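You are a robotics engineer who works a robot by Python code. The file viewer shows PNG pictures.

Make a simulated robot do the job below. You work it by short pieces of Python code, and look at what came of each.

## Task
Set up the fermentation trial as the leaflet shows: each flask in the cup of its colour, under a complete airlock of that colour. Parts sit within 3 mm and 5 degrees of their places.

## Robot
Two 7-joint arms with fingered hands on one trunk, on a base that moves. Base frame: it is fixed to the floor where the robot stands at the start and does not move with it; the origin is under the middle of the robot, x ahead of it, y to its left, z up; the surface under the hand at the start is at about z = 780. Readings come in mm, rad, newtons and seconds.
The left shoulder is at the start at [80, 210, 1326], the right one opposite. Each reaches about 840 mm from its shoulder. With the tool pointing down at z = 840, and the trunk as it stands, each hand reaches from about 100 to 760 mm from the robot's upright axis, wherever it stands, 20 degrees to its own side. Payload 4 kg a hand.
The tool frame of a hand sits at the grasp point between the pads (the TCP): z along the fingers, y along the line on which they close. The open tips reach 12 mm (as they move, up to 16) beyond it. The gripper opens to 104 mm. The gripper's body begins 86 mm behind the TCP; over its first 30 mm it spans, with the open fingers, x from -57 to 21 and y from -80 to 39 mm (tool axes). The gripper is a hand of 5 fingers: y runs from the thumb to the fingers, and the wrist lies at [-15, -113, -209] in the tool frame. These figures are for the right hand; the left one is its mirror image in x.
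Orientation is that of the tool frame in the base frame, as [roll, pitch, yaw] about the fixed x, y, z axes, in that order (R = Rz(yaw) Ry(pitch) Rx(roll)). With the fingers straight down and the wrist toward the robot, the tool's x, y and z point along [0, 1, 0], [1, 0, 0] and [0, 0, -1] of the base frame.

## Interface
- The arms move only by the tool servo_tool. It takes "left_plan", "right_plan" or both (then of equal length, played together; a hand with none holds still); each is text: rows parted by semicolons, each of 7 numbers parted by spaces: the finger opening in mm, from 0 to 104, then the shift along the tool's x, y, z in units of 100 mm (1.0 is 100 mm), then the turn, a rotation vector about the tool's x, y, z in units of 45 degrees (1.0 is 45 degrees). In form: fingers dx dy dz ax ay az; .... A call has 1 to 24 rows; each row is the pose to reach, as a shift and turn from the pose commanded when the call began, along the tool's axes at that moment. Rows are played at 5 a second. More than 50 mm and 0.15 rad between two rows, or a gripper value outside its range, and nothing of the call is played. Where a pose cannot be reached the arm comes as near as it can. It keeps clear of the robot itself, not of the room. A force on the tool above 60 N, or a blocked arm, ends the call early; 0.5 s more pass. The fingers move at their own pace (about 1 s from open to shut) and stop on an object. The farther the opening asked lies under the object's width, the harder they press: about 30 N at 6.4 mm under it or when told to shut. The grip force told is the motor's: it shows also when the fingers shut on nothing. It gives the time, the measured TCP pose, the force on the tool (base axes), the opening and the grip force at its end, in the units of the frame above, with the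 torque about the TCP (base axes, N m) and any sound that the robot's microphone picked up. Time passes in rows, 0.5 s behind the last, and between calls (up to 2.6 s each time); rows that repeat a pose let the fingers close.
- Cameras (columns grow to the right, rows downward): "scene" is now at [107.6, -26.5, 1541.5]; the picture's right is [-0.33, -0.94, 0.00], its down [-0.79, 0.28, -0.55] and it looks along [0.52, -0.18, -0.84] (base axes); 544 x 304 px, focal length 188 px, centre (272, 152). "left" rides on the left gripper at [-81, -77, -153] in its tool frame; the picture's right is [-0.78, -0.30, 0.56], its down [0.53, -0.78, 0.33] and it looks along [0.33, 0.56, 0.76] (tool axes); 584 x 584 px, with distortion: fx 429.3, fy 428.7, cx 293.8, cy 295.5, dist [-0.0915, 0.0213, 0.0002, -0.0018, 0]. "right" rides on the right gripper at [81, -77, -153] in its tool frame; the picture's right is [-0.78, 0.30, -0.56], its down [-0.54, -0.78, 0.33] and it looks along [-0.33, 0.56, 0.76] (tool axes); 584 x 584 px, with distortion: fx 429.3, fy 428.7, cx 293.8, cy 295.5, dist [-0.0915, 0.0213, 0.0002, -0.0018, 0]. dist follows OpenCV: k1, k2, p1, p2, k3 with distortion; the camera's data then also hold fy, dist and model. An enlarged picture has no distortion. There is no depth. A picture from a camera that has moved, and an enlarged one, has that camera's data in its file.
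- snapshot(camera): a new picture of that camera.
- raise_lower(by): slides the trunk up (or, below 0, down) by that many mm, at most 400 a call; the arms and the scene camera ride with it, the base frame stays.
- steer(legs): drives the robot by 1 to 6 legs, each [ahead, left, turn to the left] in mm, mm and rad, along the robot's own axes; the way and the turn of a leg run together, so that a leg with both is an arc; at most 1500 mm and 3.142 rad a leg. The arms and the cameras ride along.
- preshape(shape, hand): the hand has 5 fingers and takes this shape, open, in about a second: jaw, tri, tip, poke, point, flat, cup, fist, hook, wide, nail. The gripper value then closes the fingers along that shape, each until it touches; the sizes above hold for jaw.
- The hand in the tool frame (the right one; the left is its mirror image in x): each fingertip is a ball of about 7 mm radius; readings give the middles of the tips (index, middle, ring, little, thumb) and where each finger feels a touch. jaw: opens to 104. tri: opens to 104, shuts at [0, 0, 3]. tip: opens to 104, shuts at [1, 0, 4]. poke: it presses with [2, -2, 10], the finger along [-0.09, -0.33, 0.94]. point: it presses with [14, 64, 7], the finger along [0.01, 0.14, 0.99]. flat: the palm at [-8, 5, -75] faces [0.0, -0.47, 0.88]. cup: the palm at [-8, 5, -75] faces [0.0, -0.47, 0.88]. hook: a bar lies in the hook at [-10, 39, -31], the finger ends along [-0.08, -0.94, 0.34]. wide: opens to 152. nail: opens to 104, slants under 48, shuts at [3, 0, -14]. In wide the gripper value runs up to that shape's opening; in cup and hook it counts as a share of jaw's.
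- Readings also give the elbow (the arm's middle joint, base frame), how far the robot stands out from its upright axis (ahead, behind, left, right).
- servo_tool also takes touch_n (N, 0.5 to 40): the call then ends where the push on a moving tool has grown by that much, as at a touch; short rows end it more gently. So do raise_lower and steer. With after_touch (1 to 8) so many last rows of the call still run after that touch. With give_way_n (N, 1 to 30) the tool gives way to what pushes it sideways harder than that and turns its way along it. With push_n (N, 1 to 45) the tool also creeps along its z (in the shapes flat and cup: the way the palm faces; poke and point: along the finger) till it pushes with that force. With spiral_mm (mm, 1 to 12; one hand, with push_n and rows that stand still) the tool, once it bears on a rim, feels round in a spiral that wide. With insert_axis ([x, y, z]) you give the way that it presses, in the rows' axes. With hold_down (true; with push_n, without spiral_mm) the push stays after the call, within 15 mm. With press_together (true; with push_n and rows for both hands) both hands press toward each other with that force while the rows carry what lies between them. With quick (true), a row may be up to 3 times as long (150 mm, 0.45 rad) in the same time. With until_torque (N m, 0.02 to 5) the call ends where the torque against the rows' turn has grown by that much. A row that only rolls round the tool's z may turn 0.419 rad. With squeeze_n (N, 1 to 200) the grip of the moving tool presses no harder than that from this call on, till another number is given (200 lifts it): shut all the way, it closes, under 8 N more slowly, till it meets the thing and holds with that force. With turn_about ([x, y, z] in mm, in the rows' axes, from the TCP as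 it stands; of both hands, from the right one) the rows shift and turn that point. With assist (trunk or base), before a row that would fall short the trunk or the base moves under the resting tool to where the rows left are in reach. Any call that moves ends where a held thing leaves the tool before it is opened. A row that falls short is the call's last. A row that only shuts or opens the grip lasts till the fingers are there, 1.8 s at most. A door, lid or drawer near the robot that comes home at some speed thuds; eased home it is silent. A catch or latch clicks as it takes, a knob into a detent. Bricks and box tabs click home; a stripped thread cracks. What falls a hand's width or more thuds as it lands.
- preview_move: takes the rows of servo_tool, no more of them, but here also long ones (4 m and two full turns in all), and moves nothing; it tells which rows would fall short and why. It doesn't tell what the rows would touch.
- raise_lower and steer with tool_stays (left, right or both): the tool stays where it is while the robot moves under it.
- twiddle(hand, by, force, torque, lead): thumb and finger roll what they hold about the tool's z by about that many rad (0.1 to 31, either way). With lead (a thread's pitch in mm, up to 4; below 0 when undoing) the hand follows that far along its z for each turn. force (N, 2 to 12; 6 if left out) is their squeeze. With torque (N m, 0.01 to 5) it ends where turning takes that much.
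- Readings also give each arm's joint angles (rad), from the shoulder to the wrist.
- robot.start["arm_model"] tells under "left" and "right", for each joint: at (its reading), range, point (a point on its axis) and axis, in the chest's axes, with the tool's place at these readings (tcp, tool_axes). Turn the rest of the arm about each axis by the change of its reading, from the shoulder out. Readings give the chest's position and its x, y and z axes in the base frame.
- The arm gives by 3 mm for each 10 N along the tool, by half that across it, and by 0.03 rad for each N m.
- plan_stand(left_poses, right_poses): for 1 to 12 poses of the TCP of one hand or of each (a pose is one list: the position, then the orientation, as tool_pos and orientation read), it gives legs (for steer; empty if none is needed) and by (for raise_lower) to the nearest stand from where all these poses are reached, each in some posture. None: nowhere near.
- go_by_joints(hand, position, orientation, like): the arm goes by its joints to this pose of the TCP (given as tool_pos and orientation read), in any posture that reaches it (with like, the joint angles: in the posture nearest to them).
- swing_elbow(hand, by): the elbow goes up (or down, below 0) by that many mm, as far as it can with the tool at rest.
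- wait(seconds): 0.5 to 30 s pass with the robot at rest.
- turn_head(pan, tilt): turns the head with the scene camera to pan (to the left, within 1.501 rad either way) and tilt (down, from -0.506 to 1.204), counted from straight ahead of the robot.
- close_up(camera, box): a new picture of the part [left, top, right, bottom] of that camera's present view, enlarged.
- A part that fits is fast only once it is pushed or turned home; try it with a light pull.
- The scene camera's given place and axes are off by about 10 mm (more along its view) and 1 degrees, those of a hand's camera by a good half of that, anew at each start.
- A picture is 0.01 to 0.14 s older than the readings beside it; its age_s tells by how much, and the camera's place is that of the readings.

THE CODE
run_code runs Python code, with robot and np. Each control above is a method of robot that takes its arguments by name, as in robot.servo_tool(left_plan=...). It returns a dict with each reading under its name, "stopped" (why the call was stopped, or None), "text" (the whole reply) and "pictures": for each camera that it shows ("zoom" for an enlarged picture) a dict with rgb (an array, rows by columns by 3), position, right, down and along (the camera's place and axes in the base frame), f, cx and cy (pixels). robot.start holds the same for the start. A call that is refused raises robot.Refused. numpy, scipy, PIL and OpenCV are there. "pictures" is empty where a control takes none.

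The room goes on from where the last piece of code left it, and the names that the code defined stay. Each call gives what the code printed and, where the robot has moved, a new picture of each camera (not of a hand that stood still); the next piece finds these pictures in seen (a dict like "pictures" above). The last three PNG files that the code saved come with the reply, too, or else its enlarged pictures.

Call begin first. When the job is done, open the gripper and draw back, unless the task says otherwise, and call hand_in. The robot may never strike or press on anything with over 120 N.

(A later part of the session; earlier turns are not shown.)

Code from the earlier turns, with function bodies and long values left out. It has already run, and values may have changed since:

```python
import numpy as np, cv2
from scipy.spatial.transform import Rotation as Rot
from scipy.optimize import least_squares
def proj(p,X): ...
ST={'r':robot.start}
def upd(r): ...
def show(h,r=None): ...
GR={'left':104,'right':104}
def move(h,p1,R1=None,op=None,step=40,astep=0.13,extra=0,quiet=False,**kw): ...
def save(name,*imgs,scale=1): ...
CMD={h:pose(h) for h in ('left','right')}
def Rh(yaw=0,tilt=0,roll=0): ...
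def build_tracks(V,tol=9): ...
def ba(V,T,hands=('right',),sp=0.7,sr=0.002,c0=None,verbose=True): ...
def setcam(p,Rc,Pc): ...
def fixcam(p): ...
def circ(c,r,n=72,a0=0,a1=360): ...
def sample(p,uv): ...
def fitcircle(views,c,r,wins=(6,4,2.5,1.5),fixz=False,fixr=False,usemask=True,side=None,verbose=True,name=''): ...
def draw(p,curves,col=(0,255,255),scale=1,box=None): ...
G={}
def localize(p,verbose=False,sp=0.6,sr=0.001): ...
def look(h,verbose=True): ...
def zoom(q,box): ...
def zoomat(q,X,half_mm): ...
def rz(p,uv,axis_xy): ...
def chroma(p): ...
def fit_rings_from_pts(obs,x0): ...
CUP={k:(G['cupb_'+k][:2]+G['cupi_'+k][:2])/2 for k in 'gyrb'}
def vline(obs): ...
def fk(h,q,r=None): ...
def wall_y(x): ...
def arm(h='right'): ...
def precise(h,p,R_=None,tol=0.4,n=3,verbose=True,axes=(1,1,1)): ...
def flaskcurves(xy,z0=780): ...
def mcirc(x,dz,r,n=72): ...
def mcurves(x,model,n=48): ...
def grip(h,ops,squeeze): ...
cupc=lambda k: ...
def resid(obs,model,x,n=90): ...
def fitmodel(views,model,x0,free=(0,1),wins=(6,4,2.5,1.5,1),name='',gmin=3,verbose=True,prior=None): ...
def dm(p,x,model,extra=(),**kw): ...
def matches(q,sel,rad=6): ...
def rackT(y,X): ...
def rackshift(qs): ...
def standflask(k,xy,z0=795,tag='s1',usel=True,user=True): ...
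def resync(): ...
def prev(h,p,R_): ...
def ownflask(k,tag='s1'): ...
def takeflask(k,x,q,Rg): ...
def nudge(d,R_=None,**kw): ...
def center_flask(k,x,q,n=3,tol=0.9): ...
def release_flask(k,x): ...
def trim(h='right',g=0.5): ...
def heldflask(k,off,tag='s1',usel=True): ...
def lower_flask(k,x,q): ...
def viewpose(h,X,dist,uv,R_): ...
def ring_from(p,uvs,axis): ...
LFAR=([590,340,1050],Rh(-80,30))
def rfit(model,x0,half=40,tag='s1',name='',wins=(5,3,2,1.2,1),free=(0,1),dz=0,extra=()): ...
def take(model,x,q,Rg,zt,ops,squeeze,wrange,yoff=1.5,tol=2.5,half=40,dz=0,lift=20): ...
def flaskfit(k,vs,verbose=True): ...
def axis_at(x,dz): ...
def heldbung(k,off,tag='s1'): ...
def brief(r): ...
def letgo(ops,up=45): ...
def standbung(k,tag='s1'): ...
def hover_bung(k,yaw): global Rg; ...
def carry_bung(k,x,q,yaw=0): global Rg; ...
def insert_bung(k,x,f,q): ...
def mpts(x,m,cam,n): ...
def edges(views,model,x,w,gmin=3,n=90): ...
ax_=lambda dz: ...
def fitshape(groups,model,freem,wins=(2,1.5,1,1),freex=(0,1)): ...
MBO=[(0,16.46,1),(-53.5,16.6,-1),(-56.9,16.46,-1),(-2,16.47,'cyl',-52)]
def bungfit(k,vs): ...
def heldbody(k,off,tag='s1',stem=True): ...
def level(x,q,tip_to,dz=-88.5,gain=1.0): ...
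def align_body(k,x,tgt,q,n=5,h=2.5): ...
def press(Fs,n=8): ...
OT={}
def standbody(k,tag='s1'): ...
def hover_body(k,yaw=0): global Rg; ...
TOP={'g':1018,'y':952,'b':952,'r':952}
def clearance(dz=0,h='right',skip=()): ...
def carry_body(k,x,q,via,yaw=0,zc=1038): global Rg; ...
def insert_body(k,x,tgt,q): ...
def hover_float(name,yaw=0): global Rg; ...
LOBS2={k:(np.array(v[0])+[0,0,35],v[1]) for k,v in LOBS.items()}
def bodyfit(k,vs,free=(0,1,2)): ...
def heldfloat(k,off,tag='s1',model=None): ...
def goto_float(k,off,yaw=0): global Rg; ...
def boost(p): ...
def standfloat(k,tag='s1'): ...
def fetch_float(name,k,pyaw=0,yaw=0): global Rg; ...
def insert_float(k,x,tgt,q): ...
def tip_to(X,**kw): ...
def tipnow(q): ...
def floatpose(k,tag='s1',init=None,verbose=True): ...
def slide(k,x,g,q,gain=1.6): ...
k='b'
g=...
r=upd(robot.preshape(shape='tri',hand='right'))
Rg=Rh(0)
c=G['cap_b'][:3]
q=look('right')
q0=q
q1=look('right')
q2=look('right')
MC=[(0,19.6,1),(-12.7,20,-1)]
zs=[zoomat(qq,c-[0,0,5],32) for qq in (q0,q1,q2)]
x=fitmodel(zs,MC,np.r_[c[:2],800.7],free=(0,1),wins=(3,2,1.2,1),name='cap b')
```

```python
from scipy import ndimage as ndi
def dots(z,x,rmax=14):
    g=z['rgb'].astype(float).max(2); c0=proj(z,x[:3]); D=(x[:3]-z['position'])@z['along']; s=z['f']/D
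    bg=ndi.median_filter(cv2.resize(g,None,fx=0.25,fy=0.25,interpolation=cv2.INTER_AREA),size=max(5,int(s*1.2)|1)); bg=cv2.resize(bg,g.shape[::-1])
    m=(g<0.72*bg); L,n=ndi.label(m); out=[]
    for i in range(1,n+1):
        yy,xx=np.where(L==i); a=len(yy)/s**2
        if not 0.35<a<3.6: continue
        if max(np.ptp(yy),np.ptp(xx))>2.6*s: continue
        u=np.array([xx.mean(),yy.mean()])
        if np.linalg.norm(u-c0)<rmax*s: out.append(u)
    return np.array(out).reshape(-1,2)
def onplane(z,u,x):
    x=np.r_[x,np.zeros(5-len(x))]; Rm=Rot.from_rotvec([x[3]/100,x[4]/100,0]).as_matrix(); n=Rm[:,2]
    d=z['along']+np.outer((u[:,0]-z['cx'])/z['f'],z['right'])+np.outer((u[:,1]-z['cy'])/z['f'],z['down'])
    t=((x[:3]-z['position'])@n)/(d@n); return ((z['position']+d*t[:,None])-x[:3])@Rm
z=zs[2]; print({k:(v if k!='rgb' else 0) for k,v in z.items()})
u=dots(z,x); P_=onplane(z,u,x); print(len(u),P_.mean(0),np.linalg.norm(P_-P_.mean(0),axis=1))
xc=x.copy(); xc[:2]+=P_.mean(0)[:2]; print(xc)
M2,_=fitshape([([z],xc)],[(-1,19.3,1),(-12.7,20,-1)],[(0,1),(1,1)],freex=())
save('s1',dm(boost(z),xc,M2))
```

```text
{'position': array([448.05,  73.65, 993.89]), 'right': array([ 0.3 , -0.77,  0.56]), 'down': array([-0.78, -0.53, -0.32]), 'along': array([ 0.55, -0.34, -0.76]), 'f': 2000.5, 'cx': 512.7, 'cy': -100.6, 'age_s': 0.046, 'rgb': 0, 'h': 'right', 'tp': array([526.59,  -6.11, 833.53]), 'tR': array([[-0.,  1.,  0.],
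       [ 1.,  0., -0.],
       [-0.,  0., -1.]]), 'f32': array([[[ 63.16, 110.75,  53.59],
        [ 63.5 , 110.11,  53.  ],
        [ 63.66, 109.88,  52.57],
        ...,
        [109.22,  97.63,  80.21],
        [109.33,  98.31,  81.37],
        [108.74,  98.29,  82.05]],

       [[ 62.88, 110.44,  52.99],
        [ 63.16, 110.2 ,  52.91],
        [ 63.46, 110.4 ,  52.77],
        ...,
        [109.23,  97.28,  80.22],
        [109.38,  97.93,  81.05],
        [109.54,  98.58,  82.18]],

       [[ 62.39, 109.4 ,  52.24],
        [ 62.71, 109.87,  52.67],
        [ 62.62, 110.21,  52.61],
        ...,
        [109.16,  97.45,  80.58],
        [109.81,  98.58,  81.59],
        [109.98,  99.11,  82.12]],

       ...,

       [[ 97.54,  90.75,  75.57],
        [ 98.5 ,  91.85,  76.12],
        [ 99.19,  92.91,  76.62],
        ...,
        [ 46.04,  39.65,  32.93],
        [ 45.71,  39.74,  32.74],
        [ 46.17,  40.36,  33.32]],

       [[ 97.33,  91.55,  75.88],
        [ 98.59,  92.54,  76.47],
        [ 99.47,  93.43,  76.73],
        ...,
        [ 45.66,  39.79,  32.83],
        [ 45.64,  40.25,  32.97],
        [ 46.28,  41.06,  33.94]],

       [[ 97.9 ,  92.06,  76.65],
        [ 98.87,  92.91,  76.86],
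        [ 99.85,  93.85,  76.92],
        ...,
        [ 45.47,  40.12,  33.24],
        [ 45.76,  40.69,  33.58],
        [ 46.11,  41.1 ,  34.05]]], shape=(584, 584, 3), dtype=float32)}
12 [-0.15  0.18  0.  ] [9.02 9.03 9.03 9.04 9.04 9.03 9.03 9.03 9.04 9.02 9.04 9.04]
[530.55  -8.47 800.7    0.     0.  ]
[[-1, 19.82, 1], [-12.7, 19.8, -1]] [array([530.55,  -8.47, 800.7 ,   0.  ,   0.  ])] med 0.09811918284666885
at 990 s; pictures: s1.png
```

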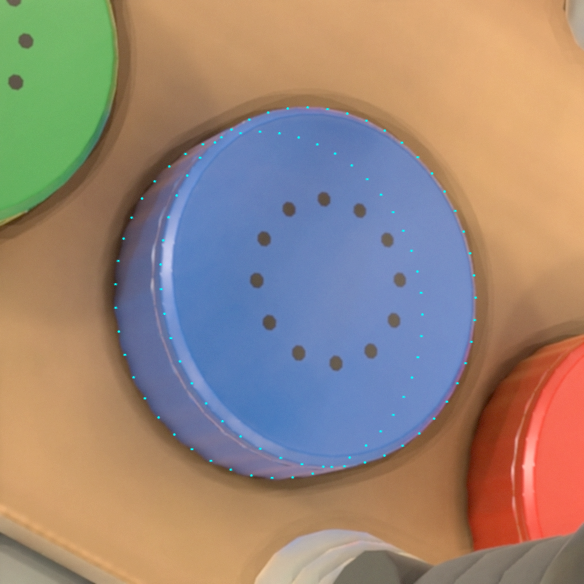

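```python
MC=[(-1,19.8,1),(-12.7,19.8,-1)]
def capfit(vs,x0,free=(0,1,2,3,4),prior=(5,5,5,8,8),rmax=16,name='cap',verbose=True):
    x=np.r_[x0,np.zeros(5-len(x0))].astype(float); xs=x.copy(); free=list(free)
    U=[dots(z,x,rmax) for z in vs]
    def f(y):
        w=x.copy(); w[free]=y; o=[]
        for z,u in zip(vs,U):
            if len(u)<4: continue
            P=onplane(z,u,w); o.append((np.linalg.norm(P[:,:2],axis=1)-9.0)/0.03)
        o.append(((w-xs)/np.array(prior))[free]); return np.concatenate(o)
    if max(len(u) for u in U)<5: print('few dots',[len(u) for u in U]); return x
    # start: circle centre in the plane
    z,u=max(zip(vs,U),key=lambda a:len(a[1])); P=onplane(z,u,x)[:,:2]
    s=least_squares(lambda c:np.linalg.norm(P-c,axis=1)-9,P.mean(0),loss='cauchy',f_scale=0.5); x[:2]+=s.x; xs=x.copy()
    for fs in (20,2):
        sol=least_squares(f,x[free],loss='cauchy',f_scale=fs); x[free]=sol.x
    if verbose: print(' ',name,x,'dots',[len(u) for u in U],'med',round(float(np.median(abs(sol.fun)))*0.03,3))
    return x
def rcap(x0,free=(0,1),tag='s1',**kw):
    q=look('right',False); z=zoomat(q,np.array(x0[:3])-[0,0,4],32)
    x=capfit([z],x0,free=free,**kw); print('  tcp',q['tp'],q['nm'],'cap-tcp',x[:3]-q['tp']); save(tag,dm(boost(z),x,MC)); return x,q
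x=capfit([z],xc); x=capfit([z],np.r_[xc[:2],801.0],free=(0,1))
print(ST['r']['right_fingertips'])
tgt=x[:2]-2.0*Rg[:2,1]; trim(g=0.3); cc=CMD['right'][0][:2]+0.5*(tgt-q2['tp'][:2])+0.5*(tgt-CMD['right'][0][:2])
r=move('right',[*cc,803],Rg,step=6,extra=1,touch_n=3); brief(r); print(r['right_fingertips'])
x,q=rcap(x)
```

```text
cap [530.29  -8.21 801.3   -0.05  -0.15] dots [12] med 0.005
  cap [530.42  -8.34 801.     0.     0.  ] dots [12] med 0.017
[[7.9, 35.3, 4.3], [-8.6, 35.5, 4.2], [-25.4, -7.0, -55.5], [-35.3, -8.3, -62.0], [-0.3, -37.0, 2.8]]
right t 991.2 pos [528.4, -9.0, 802.1] ori [3.138, 0.003, 1.572] F [0.4, -0.2, 1.0] T [-0.02, 0.03, -0.04] open 58.6 gf 0.0 stopped None
    []
[[7.9, 35.3, 4.3], [-8.6, 35.5, 4.2], [-25.4, -7.0, -55.5], [-35.3, -8.3, -62.0], [-0.3, -37.0, 2.8]]
  cap [530.56  -8.02 801.     0.     0.  ] dots [12] med 0.034
  tcp [528.32  -9.2  801.15] 29 cap-tcp [ 2.24  1.17 -0.15]
at 991 s; pictures: scene, right, s1.png
```

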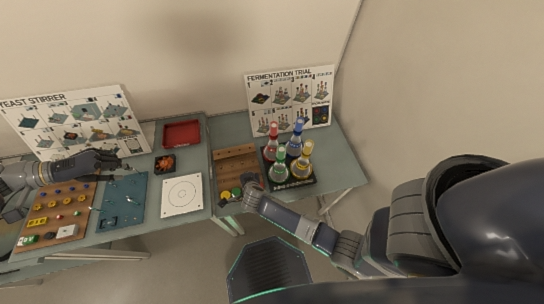

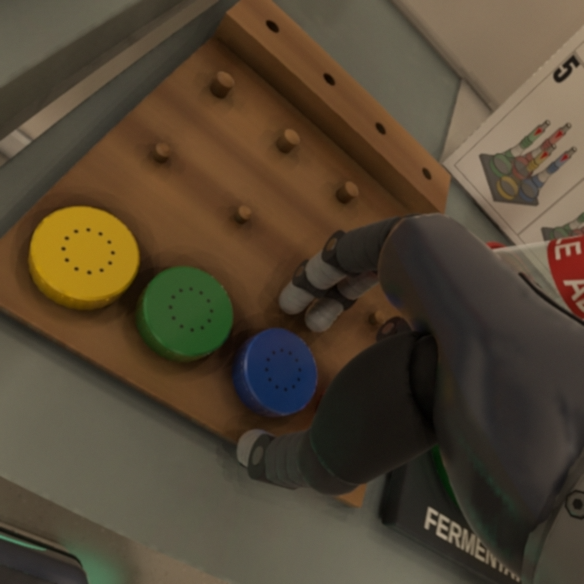

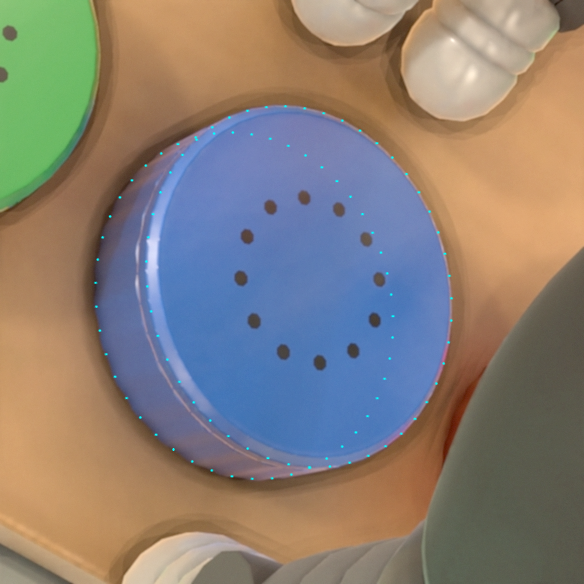

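```python
r=nudge([0,0.6,-1.6],step=1,extra=1,touch_n=3); brief(r)
r=grip('right',[52,47,43,39,20,0,0,0],18); brief(r)
x,q=rcap(x,free=range(5),tag='s2')
if 26<r['right_opening']<41:
    r=nudge([0,0,24],step=4,extra=2,touch_n=5); brief(r); print(r['right_fingertips'])
    x,q=rcap(np.r_[x[:2],x[2]+24,0,0],free=range(5))
```

```text
right t 992.1 pos [529.0, -7.3, 800.4] ori [3.136, 0.001, 1.572] F [-0.7, 0.6, 0.6] T [-0.04, 0.02, -0.04] open 58.6 gf 0.0 stopped None
    []
right t 994.5 pos [528.8, -7.6, 800.1] ori [3.136, 0.003, 1.572] F [-0.2, -0.1, 0.3] T [-0.02, 0.0, -0.05] open 33.4 gf 17.6 stopped None
[[8.5, 24.7, 4.0], [-8.6, 24.2, 2.4], [-23.3, -7.5, -62.8], [-35.7, -7.6, -68.0], [-0.3, -22.4, 2.3]] [('right_touch', [[8.1, 19.9, 4.1], [-6.5, 19.0, 3.0], None, None, [0.8, -17.9, 2.4]])]
    ['right_mean force: [0.04, -0.01, -0.17]', 'right_touch: [[8.1, 19.9, 4.1], [-6.5, 19.0, 3.0], -, -, [0.8, -17.9, 2.4]]']
  cap [532.03  -7.31 801.72  -1.25   0.28] dots [14] med 0.003
  tcp [529.73  -7.09 800.44] 30 cap-tcp [ 2.3  -0.22  1.28]
right t 996.3 pos [529.9, -9.3, 824.1] ori [3.136, 0.001, 1.571] F [0.8, 0.2, 0.5] T [-0.03, -0.01, -0.01] open 33.4 gf 18.4 stopped None
    ['right_mean force: [-0.23, -0.22, -0.15]', 'right_touch: [[7.5, 19.9, 3.5], [-6.6, 19.0, 2.6], -, -, [1.5, -17.1, 1.4]]']
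[[8.5, 24.7, 4.0], [-8.6, 24.2, 2.4], [-25.0, -5.3, -64.9], [-37.7, -5.7, -70.2], [-0.3, -22.4, 2.3]]
  cap [532.7   -7.78 825.7   -1.37   0.35] dots [12] med 0.003
  tcp [530.17  -8.24 823.54] 51 cap-tcp [2.52 0.46 2.16]
at 996 s; pictures: scene, right, s2.png, s1.png
```

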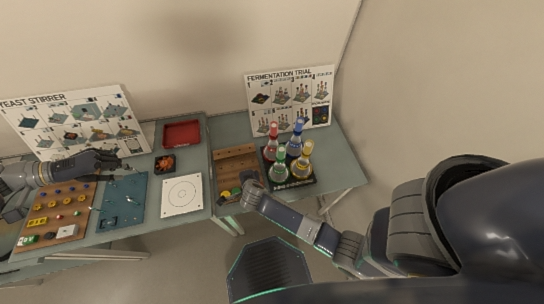

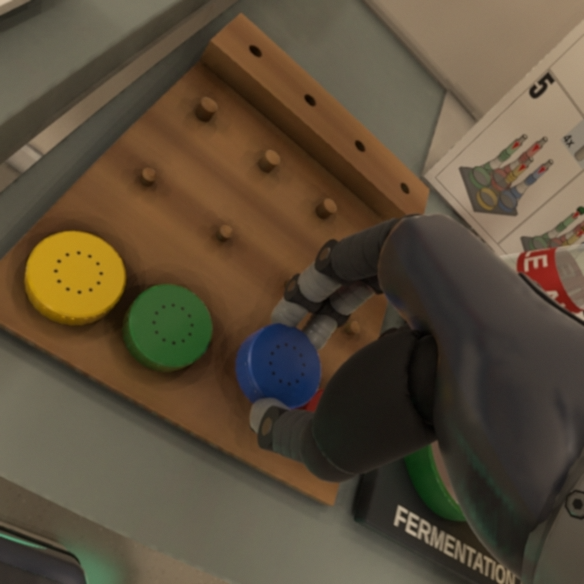

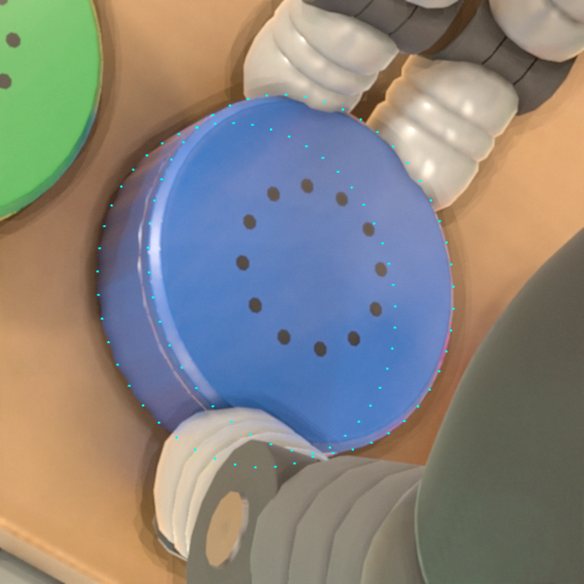

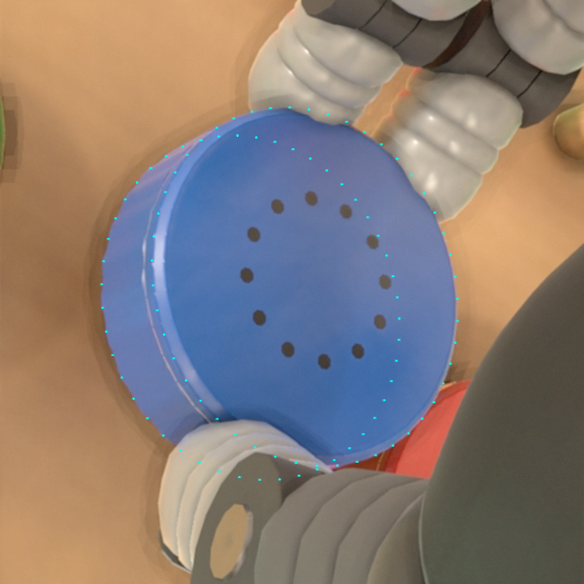

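```python
def heldcap(k,off,tag='s1',chk=True):
    q=look('right',False); ql=look('left',False); x0=np.r_[q['tp']+off[:3],off[3:]]
    z=zoomat(q,x0[:3]-[0,0,4],32); x=capfit([z],x0,free=range(5))
    mid=np.r_[x0[:2],(x0[2]+965)/2]; hs=(x0[2]-965)/2+12
    a=zoomat(q,mid+[0,0,5],hs*0.95); b=zoomat(ql,mid,hs)
    g=bodyfit(k,[a,b],free=(0,1)); tgt=g[:3]
    xl=fitmodel([b],[(-1,19.8,1),(-12.7,19.8,-1)],x,free=(0,1,2),wins=(3,2,1.2),name='  cap(left)',prior=[1.5,1.5,1.5,1,1])
    print('  tcp',q['tp'],q['nm'],ql['nm'],'MOUTH-rim',axis_at(x,-13)-tgt,'top-rim',x[:3]-tgt,'cap-tcp',x[:3]-q['tp'])
    save(tag,dm(boost(a),x,MC,extra=mcurves(g,MBO[:3])),dm(boost(b),x,MC,extra=mcurves(g,MBO[:3])),b); return x,tgt,q
def goto_cap(k,x,q,yaw=0):
    global Rg
    off=np.r_[x[:3]-q['tp'],x[3:]]
    trim(g=0.3); p=CMD['right'][0]; move('right',[p[0],p[1],1085],None,step=25,quiet=True); trim(g=0.3)
    R1=Rh(yaw); D=R1@Rg.T; off=np.r_[D@off[:3],(D@np.r_[off[3:],0])[:2]]; Rg=R1
    move('right',[*(OT[k][:2]-off[:2]),1085],Rg,step=30,quiet=True); trim(g=0.3)
    move('right',[*(OT[k][:2]-off[:2]),1052],Rg,step=10,extra=1,touch_n=4); arm(); clearance(-35,skip=(k,))
    move('left',*LOBS2[k],extra=1,quiet=True)
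    return heldcap(k,off,'s2')
x,tgt,q=goto_cap('b',x,q)
```

```text
right t 1003.6 pos [663.9, -268.4, 1051.3] ori [3.138, 0.003, 1.572] F [0.6, 0.8, -0.3] T [0.0, 0.0, -0.02] open 33.2 gf 17.9 stopped None
right q [-0.229, 0.478, 0.572, 1.716, -0.03, -1.51, -0.384] elbow [ 327. -171. 1091.] wrist [ 548. -283. 1261.] wall gap of joint centres 294 stands out [597.0, 270.0, 593.0, 329.0] chest z 1364.8
  clearance (arm, hand box) {'g': (117, 80), 'y': (80, 43), 'r': (113, 72)}
  cap [ 666.71 -267.88 1053.45   -1.27    0.75] dots [14] med 0.003
  body b [ 665.39 -269.05 1017.64    0.      0.  ] n 394 med 0.19
  cap(left) [ 663.28 -258.96 1054.75   -1.27    0.75] n 95 med 0.16
  tcp [ 664.82 -269.69 1052.25] 188 22 MOUTH-rim [ 1.23  1.01 22.81] top-rim [ 1.33  1.17 35.81] cap-tcp [1.89 1.81 1.2 ]
at 1006 s; pictures: scene, right, left, s2.png
```

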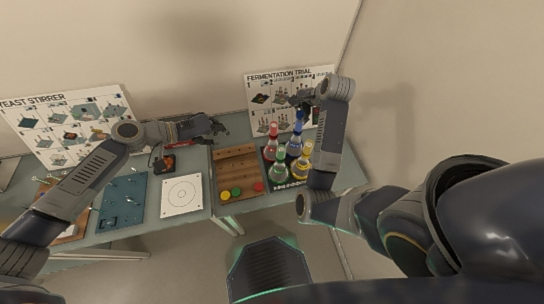

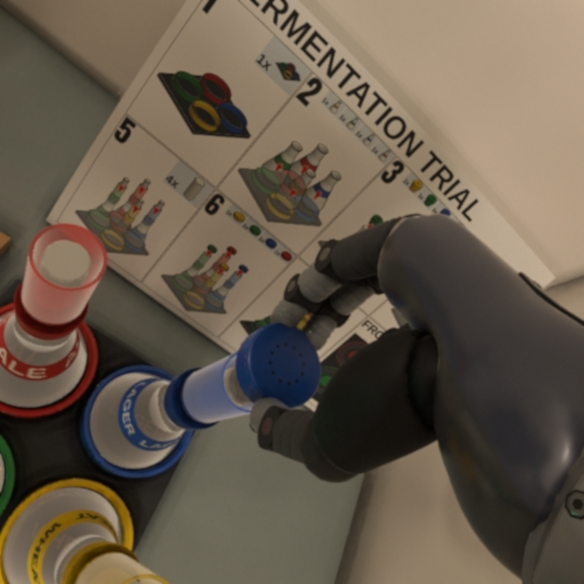

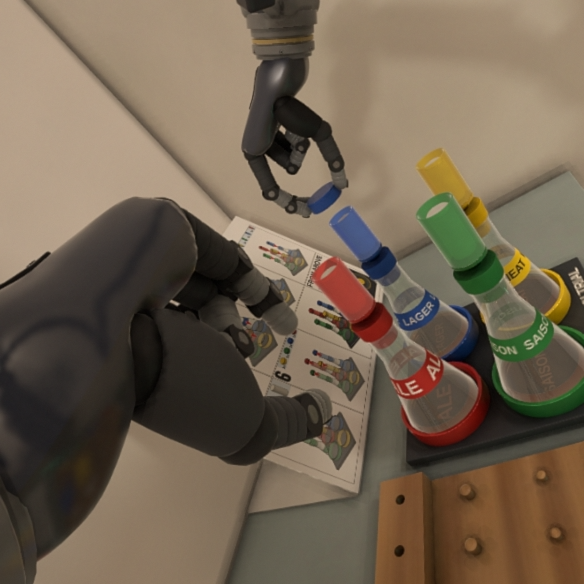

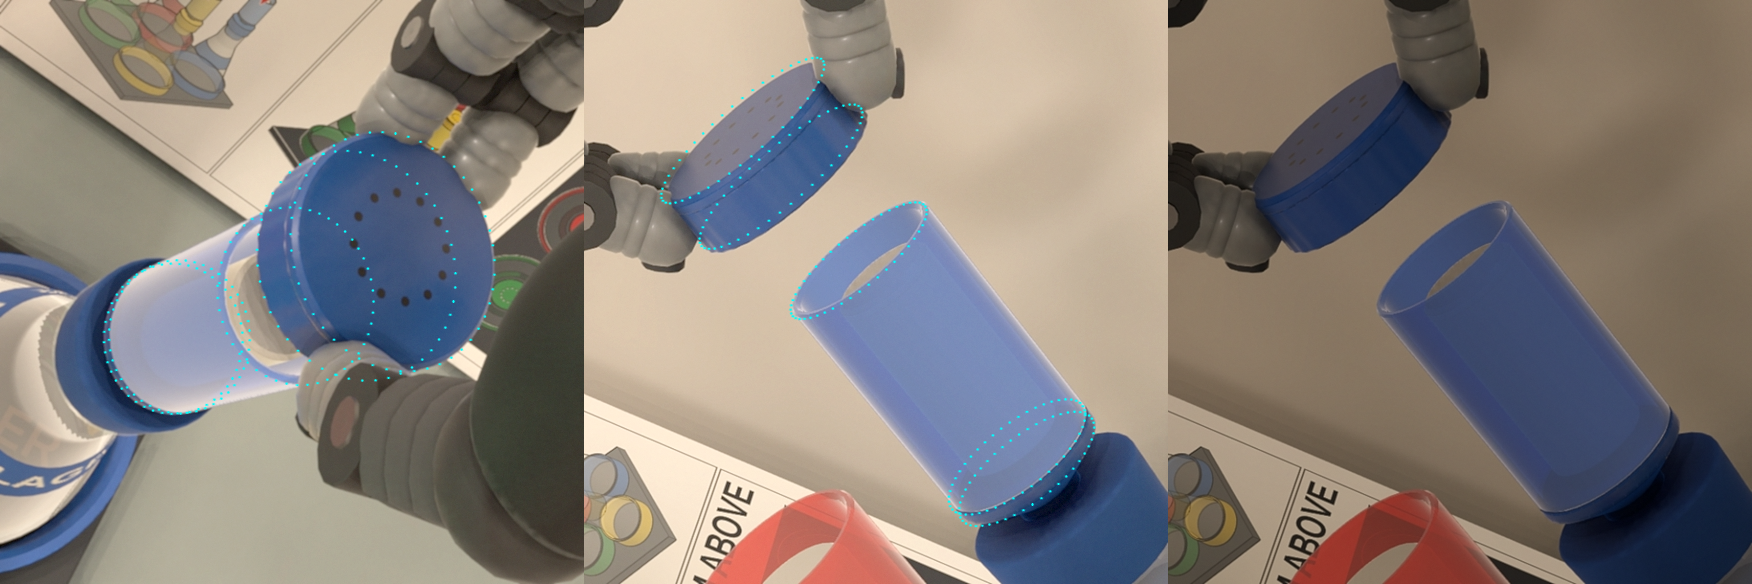

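```python
def capjoint(vs,zd,x0,wins=(3,2,1.2,1),name='cap2'):
    """edges in vs + the dots' bearing in zd (ring radius free), tilt kept from the dots"""
    x=np.array(x0,float); u=dots(zd,x,16); P=onplane(zd,u,x); u=u[abs(np.linalg.norm(P[:,:2],axis=1)-9)<0.6]
    for w in wins:
        obs=edges(vs,MC,x,w,3)
        def f(y):
            z=x.copy(); z[:3]=y[:3]; o=resid(obs,MC,z)
            if len(u)>=5: o.append((np.linalg.norm(onplane(zd,u,z)[:,:2],axis=1)-y[3])*3)
            o.append([(y[3]-9)*0.01]); return np.concatenate(o)
        sol=least_squares(f,np.r_[x[:3],9],loss='cauchy',f_scale=max(0.2,w/6)); x[:3]=sol.x[:3]
    print(' ',name,x,'dot r',round(sol.x[3],3),'med',round(float(np.median(abs(sol.fun))),2)); return x
def heldcap(k,off,tag='s1'):
    q=look('right',False); ql=look('left',False); x0=np.r_[q['tp']+off[:3],off[3:]]
    z=zoomat(q,x0[:3]-[0,0,4],32); x1=capfit([z],x0,free=range(5))
    mid=np.r_[x0[:2],(x0[2]+960)/2]; hs=(x0[2]-960)/2+12
    a=zoomat(q,mid+[0,0,5],hs*0.95); b=zoomat(ql,mid,hs)
    g=bodyfit(k,[a,b],free=(0,1,2)); tgt=g[:3]
    x=capjoint([z,b],z,x1)
    print('  tcp',q['tp'],q['nm'],ql['nm'],'MOUTH-rim',axis_at(x,-13)-tgt,'(dots only',axis_at(x1,-13)-tgt,') top-rim',x[:3]-tgt,'cap-tcp',x[:3]-q['tp'])
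    save(tag,dm(boost(a),x,MC,extra=mcurves(g,MBO[:3])),dm(boost(b),x,MC,extra=mcurves(g,MBO[:3])),b); return x,tgt,q
off=np.r_[x[:3]-q['tp'],x[3:]]
x,tgt,q=heldcap('b',off)
```

```text
cap [ 666.78 -267.9  1053.3    -1.27    0.64] dots [13] med 0.001
  body b [ 665.34 -268.96 1017.74    0.      0.  ] n 391 med 0.19
  cap2 [ 667.1  -268.23 1052.59   -1.27    0.64] dot r 9.04 med 0.19
  tcp [ 664.84 -269.65 1052.22] 187 25 MOUTH-rim [ 1.68  0.57 21.86] (dots only [ 1.36  0.9  22.56] ) top-rim [ 1.76  0.73 34.86] cap-tcp [2.27 1.42 0.38]
at 1006 s; pictures: s1.png
```

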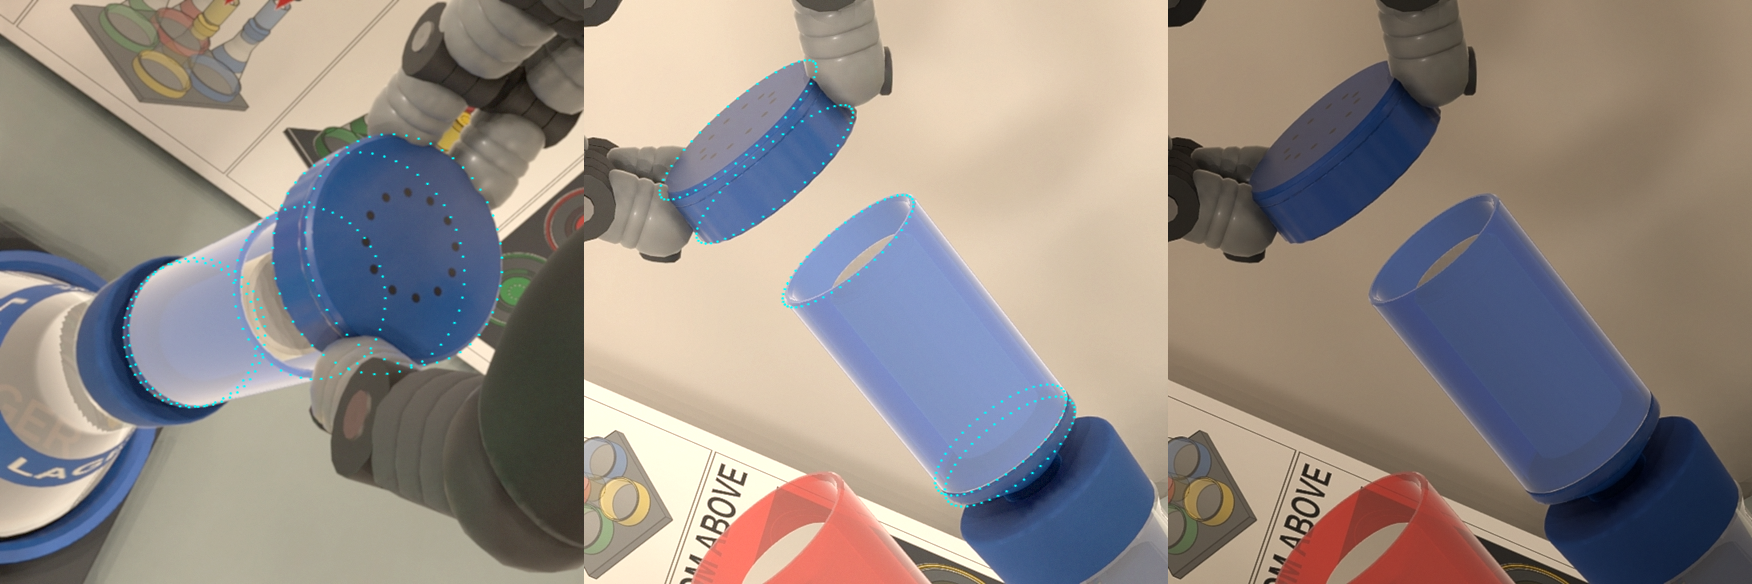

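```python
def align_cap(k,x,tgt,q,tol=0.7):
    d,Rn,off=level(x,q,tgt+[0,0,3.5],dz=-13)
    nudge(d,Rn,step=5,extra=2,touch_n=3); x,tgt,q=heldcap(k,off)
    for i in range(5):
        e=tgt+[0,0,3]-axis_at(x,-13)
        if np.linalg.norm(e[:2])<tol and abs(e[2])<1.6: return x,tgt,q,True
        off=np.r_[x[:3]-q['tp'],x[3:]]; nudge(0.8*e,step=2,extra=2,quiet=True); x,tgt,q=heldcap(k,off)
    return x,tgt,q,False
x,tgt,q,ok=align_cap('b',x,tgt,q); print(ok)
```

```text
right t 1007.2 pos [662.8, -269.9, 1033.2] ori [3.137, -0.015, 1.576] F [0.2, 0.8, -0.2] T [-0.02, 0.01, 0.0] open 33.2 gf 18.1 stopped None
  cap [ 664.77 -269.5  1035.5     0.41    0.51] dots [12] med 0.007
  body b [ 665.32 -269.25 1017.92    0.      0.  ] n 348 med 0.23
  cap2 [ 665.02 -269.73 1034.95    0.41    0.51] dot r 9.03 med 0.21
  tcp [ 662.83 -269.72 1032.65] 192 20 MOUTH-rim [-0.36 -0.43  4.03] (dots only [-0.61 -0.2   4.58] ) top-rim [-0.29 -0.48 17.03] cap-tcp [ 2.19 -0.01  2.3 ]
True
at 1007 s; pictures: scene, right, s1.png
```

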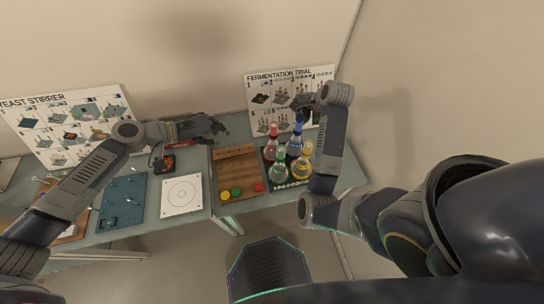

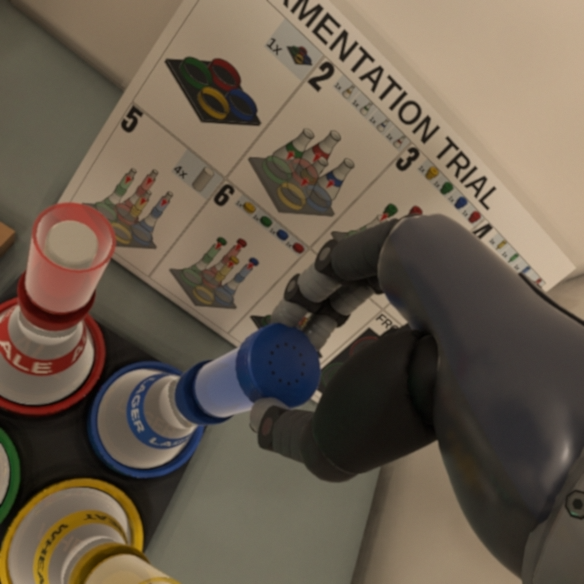

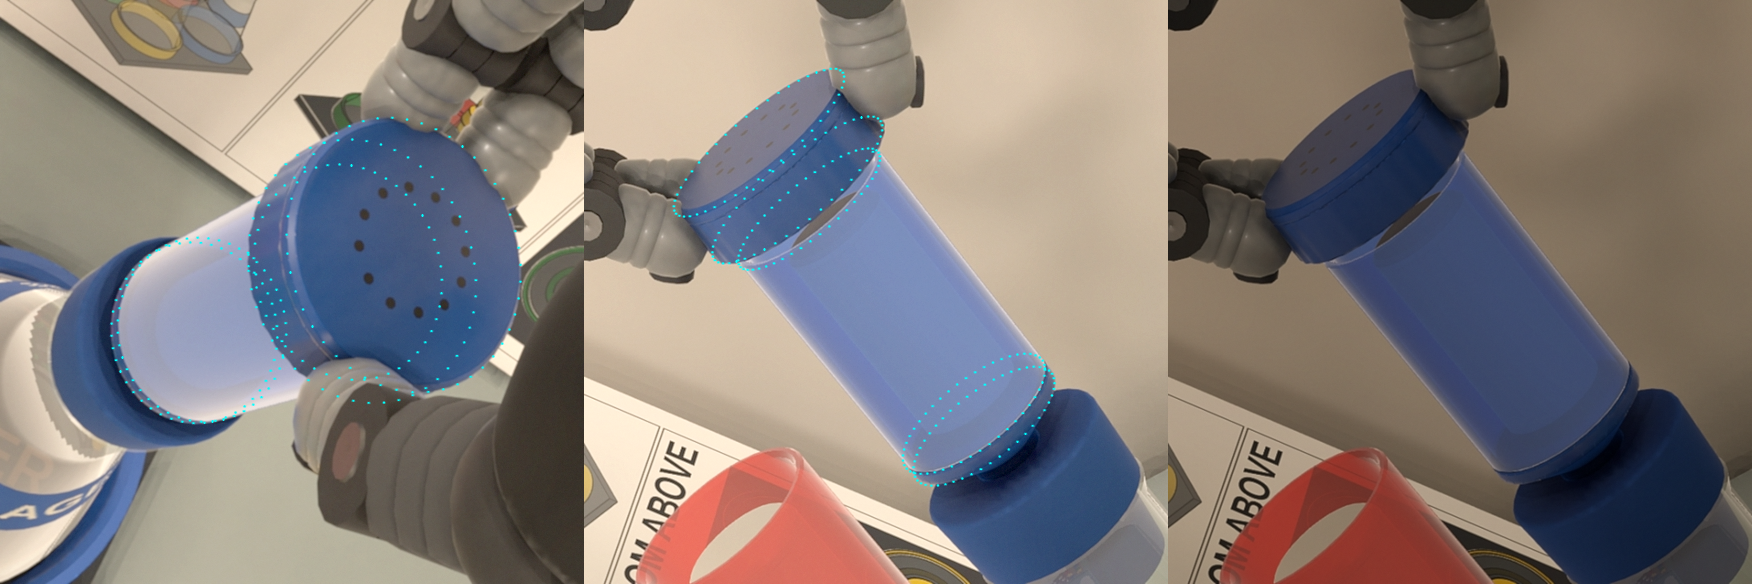

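```python
off=np.r_[x[:3]-q['tp'],x[3:]]
r=nudge([0.2,0.2,-16],step=1.5,touch_n=3); brief(r)
x,tgt,q=heldcap('b',off)
```

```text
right t 1010.1 pos [662.3, -270.3, 1020.2] ori [3.137, -0.015, 1.576] F [0.7, 0.0, 1.0] T [0.0, 0.0, 0.01] open 33.1 gf 17.8 stopped stopped in row 11 (right hand): the force on the tool changed by as much as was asked; the commanded pose now lies on the row's line, as far along as the tool got
    ['right_touch: [[7.5, 19.4, 4.4], [-6.5, 19.3, 3.6], -, -, [1.2, -17.1, 1.5]]', "stopped in row 11 (right hand): the force on the tool changed by as much as was asked; the commanded pose now lies on the row's line, as far along as the tool got"]
  cap [ 665.09 -269.51 1022.4     0.08    0.35] dots [14] med 0.003
  body b [ 665.3  -269.29 1017.92    0.      0.  ] n 343 med 0.21
  cap2 [ 665.43 -269.82 1021.66    0.08    0.35] dot r 9.041 med 0.2
  tcp [ 663.51 -269.74 1020.27] 199 19 MOUTH-rim [ 0.09 -0.52 -9.27] (dots only [-0.25 -0.21 -8.52] ) top-rim [ 0.13 -0.53  3.73] cap-tcp [ 1.92 -0.08  1.39]
at 1010 s; pictures: scene, right, s1.png
```

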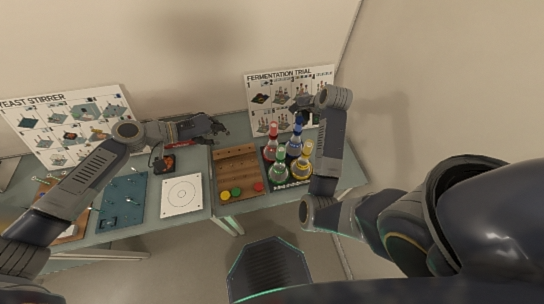

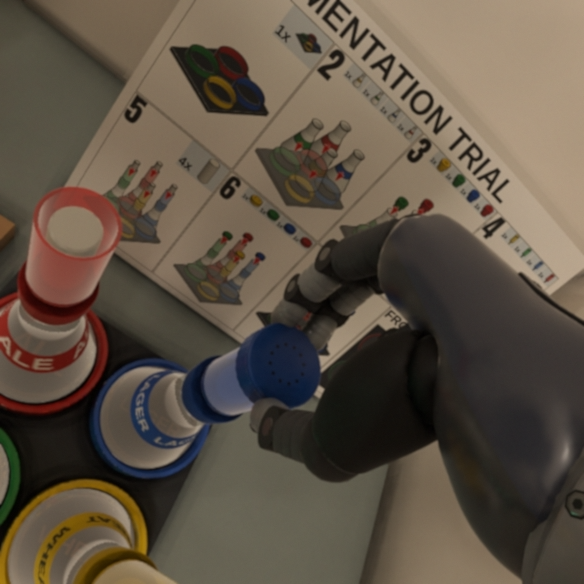

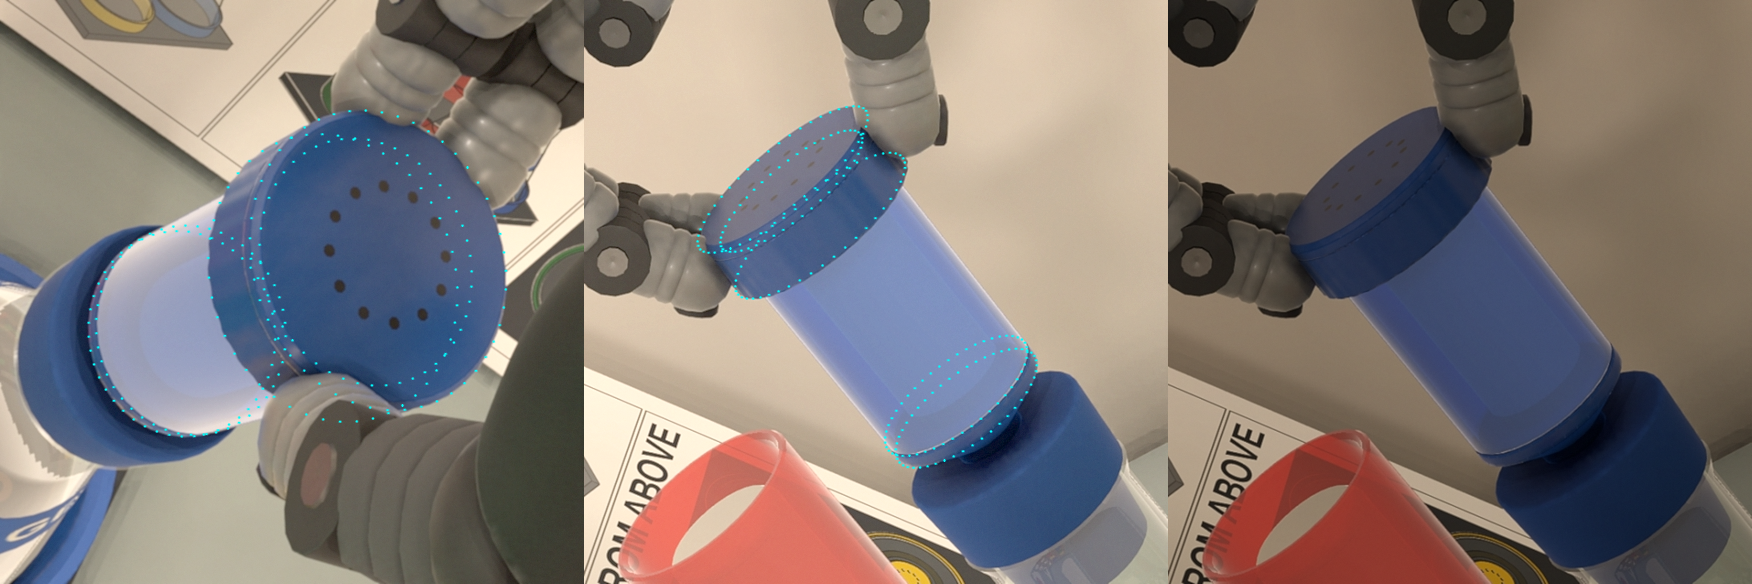

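```python
s=press((7,10)); print('snap',s)
x,tgt,q=heldcap('b',np.r_[x[:3]-q['tp'],0,0])
```

```text
right t 1011.8 pos [662.6, -269.5, 1020.2] ori [3.13, -0.012, 1.575] F [-0.8, -0.7, 5.9] T [-0.02, -0.04, 0.06] open 34.2 gf 18.3 stopped None
    ['right_mean force: [-0.35, -0.26, 5.87]', 'right_touch: [[7.9, 20.5, 3.0], [-6.8, 18.9, 2.9], -, -, [1.3, -16.9, 2.4]]']
   relieved [-0.05, -0.6, 2.02] [662.8, -269.4, 1019.8]
right t 1014.8 pos [662.9, -270.2, 1018.1] ori [3.127, -0.012, 1.572] F [-0.9, -2.0, 9.3] T [0.01, -0.03, -0.01] open 33.4 gf 17.9 stopped None
    ['right_mean force: [-0.24, -1.03, 7.94]', 'right_touch: [[8.5, 20.3, 4.3], [-7.0, 18.8, 3.4], -, -, [2.4, -18.0, 1.8]]']
   relieved [0.71, -0.28, 1.72] [662.2, -270.5, 1020.4]
snap False
  cap [ 664.69 -269.23 1022.53   -0.31    1.07] dots [13] med 0.004
  body b [ 665.26 -269.34 1017.89    0.      0.  ] n 330 med 0.22
  cap2 [ 665.04 -269.54 1021.77   -0.31    1.07] dot r 9.043 med 0.19
  tcp [ 662.9  -271.16 1020.36] 224 19 MOUTH-rim [-0.36 -0.24 -9.12] (dots only [-0.71  0.07 -8.36] ) top-rim [-0.22 -0.2   3.88] cap-tcp [2.14 1.62 1.41]
at 1016 s; pictures: scene, s1.png
```

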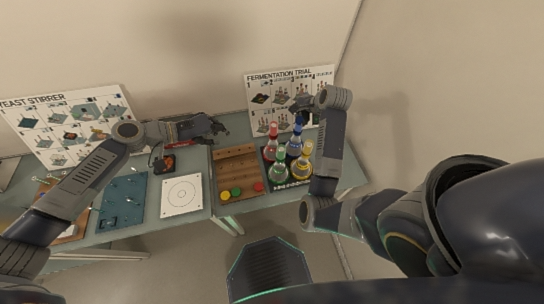

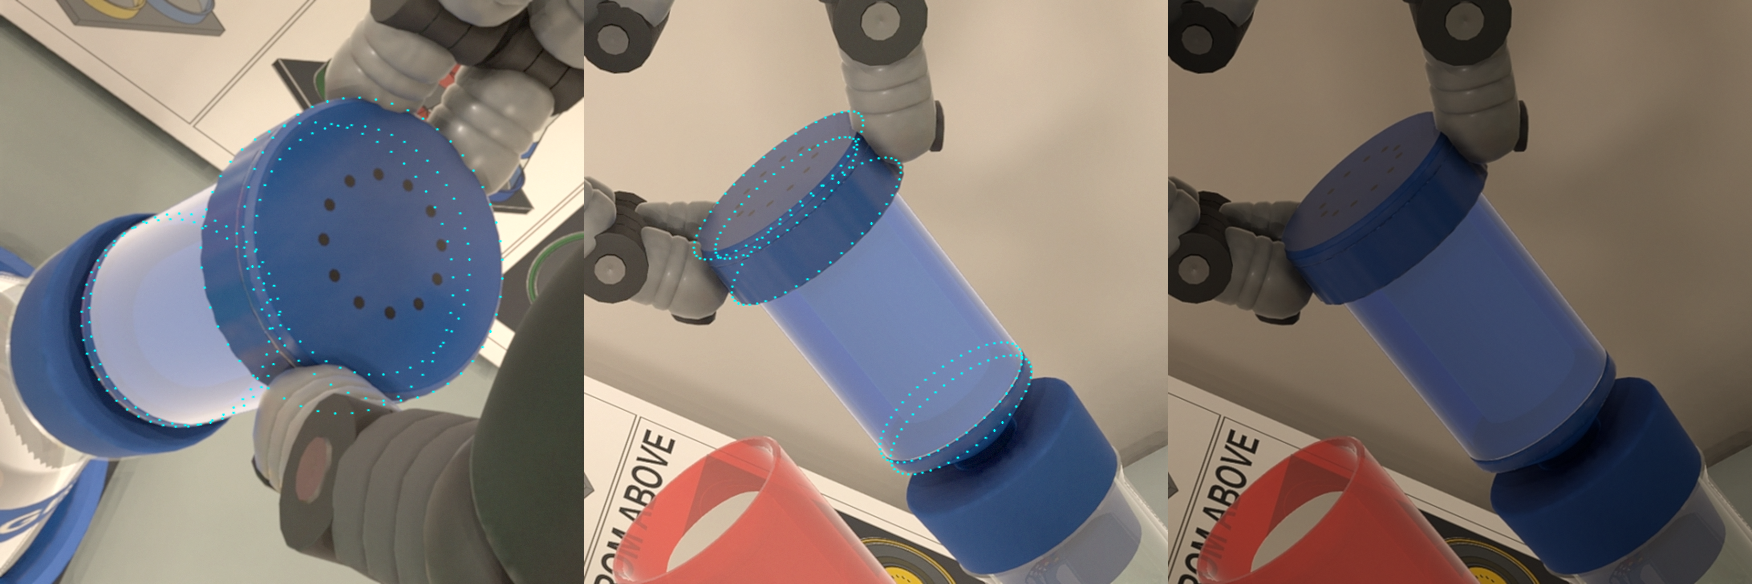

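```python
s=press((14,18),n=10); print('snap',s)
x,tgt,q=heldcap('b',np.r_[x[:3]-q['tp'],0,0])
```

```text
right t 1018.5 pos [663.2, -269.6, 1017.9] ori [3.126, -0.011, 1.574] F [-1.5, -0.6, 13.9] T [0.03, -0.03, 0.02] open 33.6 gf 18.5 stopped None
    ['right_mean force: [-0.01, -0.6, 11.97]', 'right_touch: [[7.8, 20.4, 3.2], [-7.5, 18.4, 2.9], -, -, [0.5, -17.4, 2.0]]', 'heard: snap']
   relieved [0.47, 0.14, 1.98] [662.5, -270.3, 1019.5]
snap True
  cap [ 664.87 -269.17 1022.62    0.02    0.25] dots [13] med 0.004
  body b [ 665.17 -269.58 1017.78    0.      0.  ] n 339 med 0.25
  cap2 [ 665.23 -269.49 1021.85    0.02    0.25] dot r 9.044 med 0.2
  tcp [ 663.23 -271.01 1019.5 ] 214 23 MOUTH-rim [ 0.03  0.09 -8.93] (dots only [-0.33  0.42 -8.15] ) top-rim [0.06 0.09 4.07] cap-tcp [2.   1.51 2.35]
at 1020 s; pictures: scene, s1.png
```

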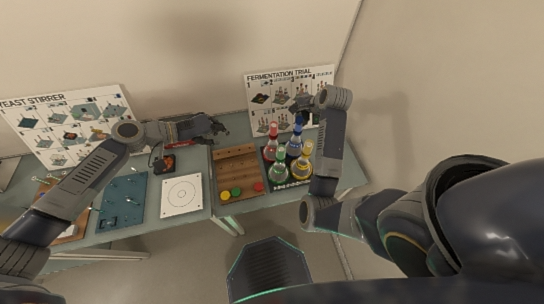

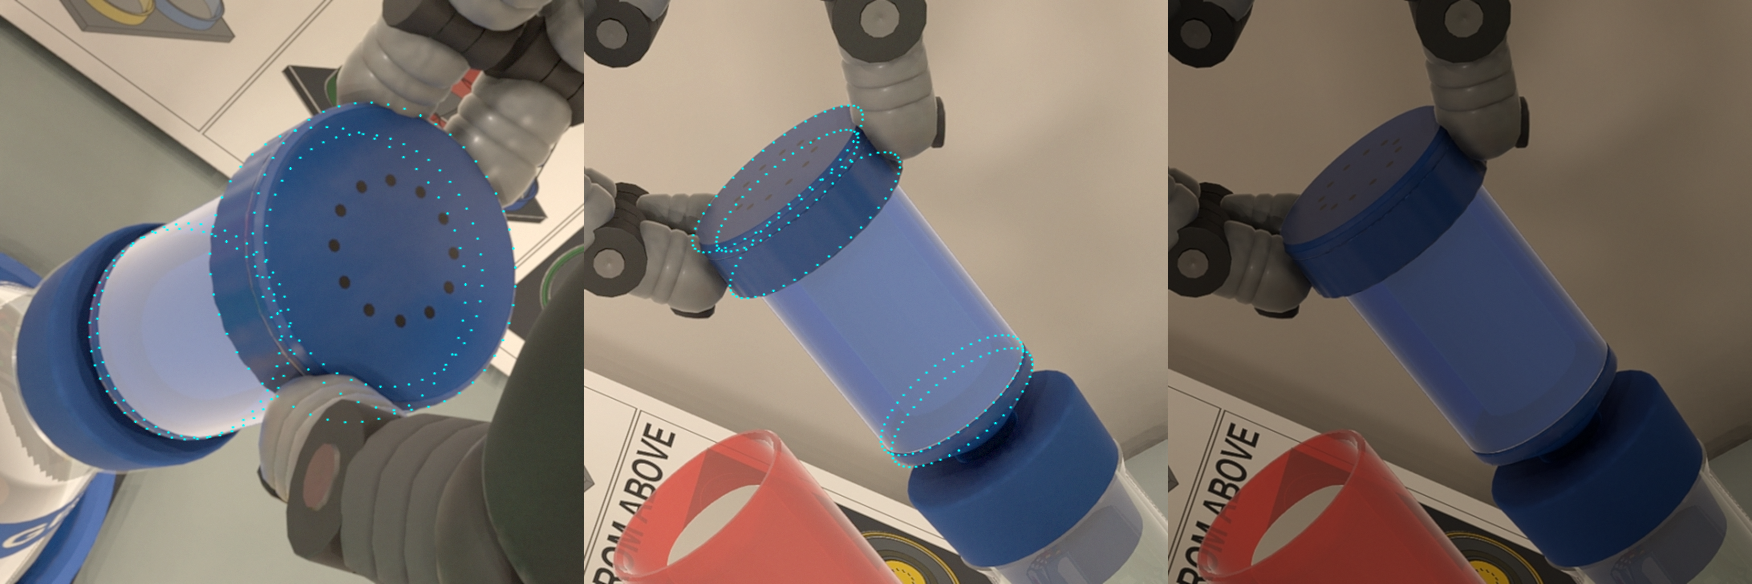

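```python
def standcap(k,tag='s1'):
    q=look('right',False); ql=look('left',False); x0=OT[k]+[0,0,4]
    z=zoomat(q,x0-[0,0,4],32); x1=capfit([z],x0,free=range(5))
    a=zoomat(q,x0-[0,0,25],45); b=zoomat(ql,x0-[0,0,30],50)
    x=capjoint([z,b],z,x1); print('  cap - earlier rim',x[:3]-OT[k],'cap - cup',x[:2]-CUP[k][:2])
    save(tag,boost(a),dm(boost(b),x,MC),b); return x
letgo([34,37,40,44,50,56],up=40)
CT={}; CT['b']=standcap('b'); TOP['b']=1022
```

```text
right t 1022.2 pos [661.9, -269.6, 1019.0] ori [3.138, -0.015, 1.575] F [0.8, -0.5, -0.5] T [0.0, 0.03, -0.01] open 55.0 gf 0.1 stopped None
    ['right_mean force: [0.24, -0.03, 0.66]']
right t 1023.6 pos [661.1, -269.8, 1058.4] ori [3.138, -0.015, 1.575] F [0.3, 0.3, -0.2] T [-0.04, -0.03, -0.04] open 55.3 gf 0.0 stopped None
  cap [ 664.69 -269.1  1022.37   -0.08   -0.  ] dots [12] med 0.003
  cap2 [ 664.92 -269.31 1021.73   -0.08   -0.  ] dot r 9.029 med 0.2
  cap - earlier rim [-0.59  0.25  4.1 ] cap - cup [0.14 0.96]
at 1024 s; pictures: scene, right, s1.png
```

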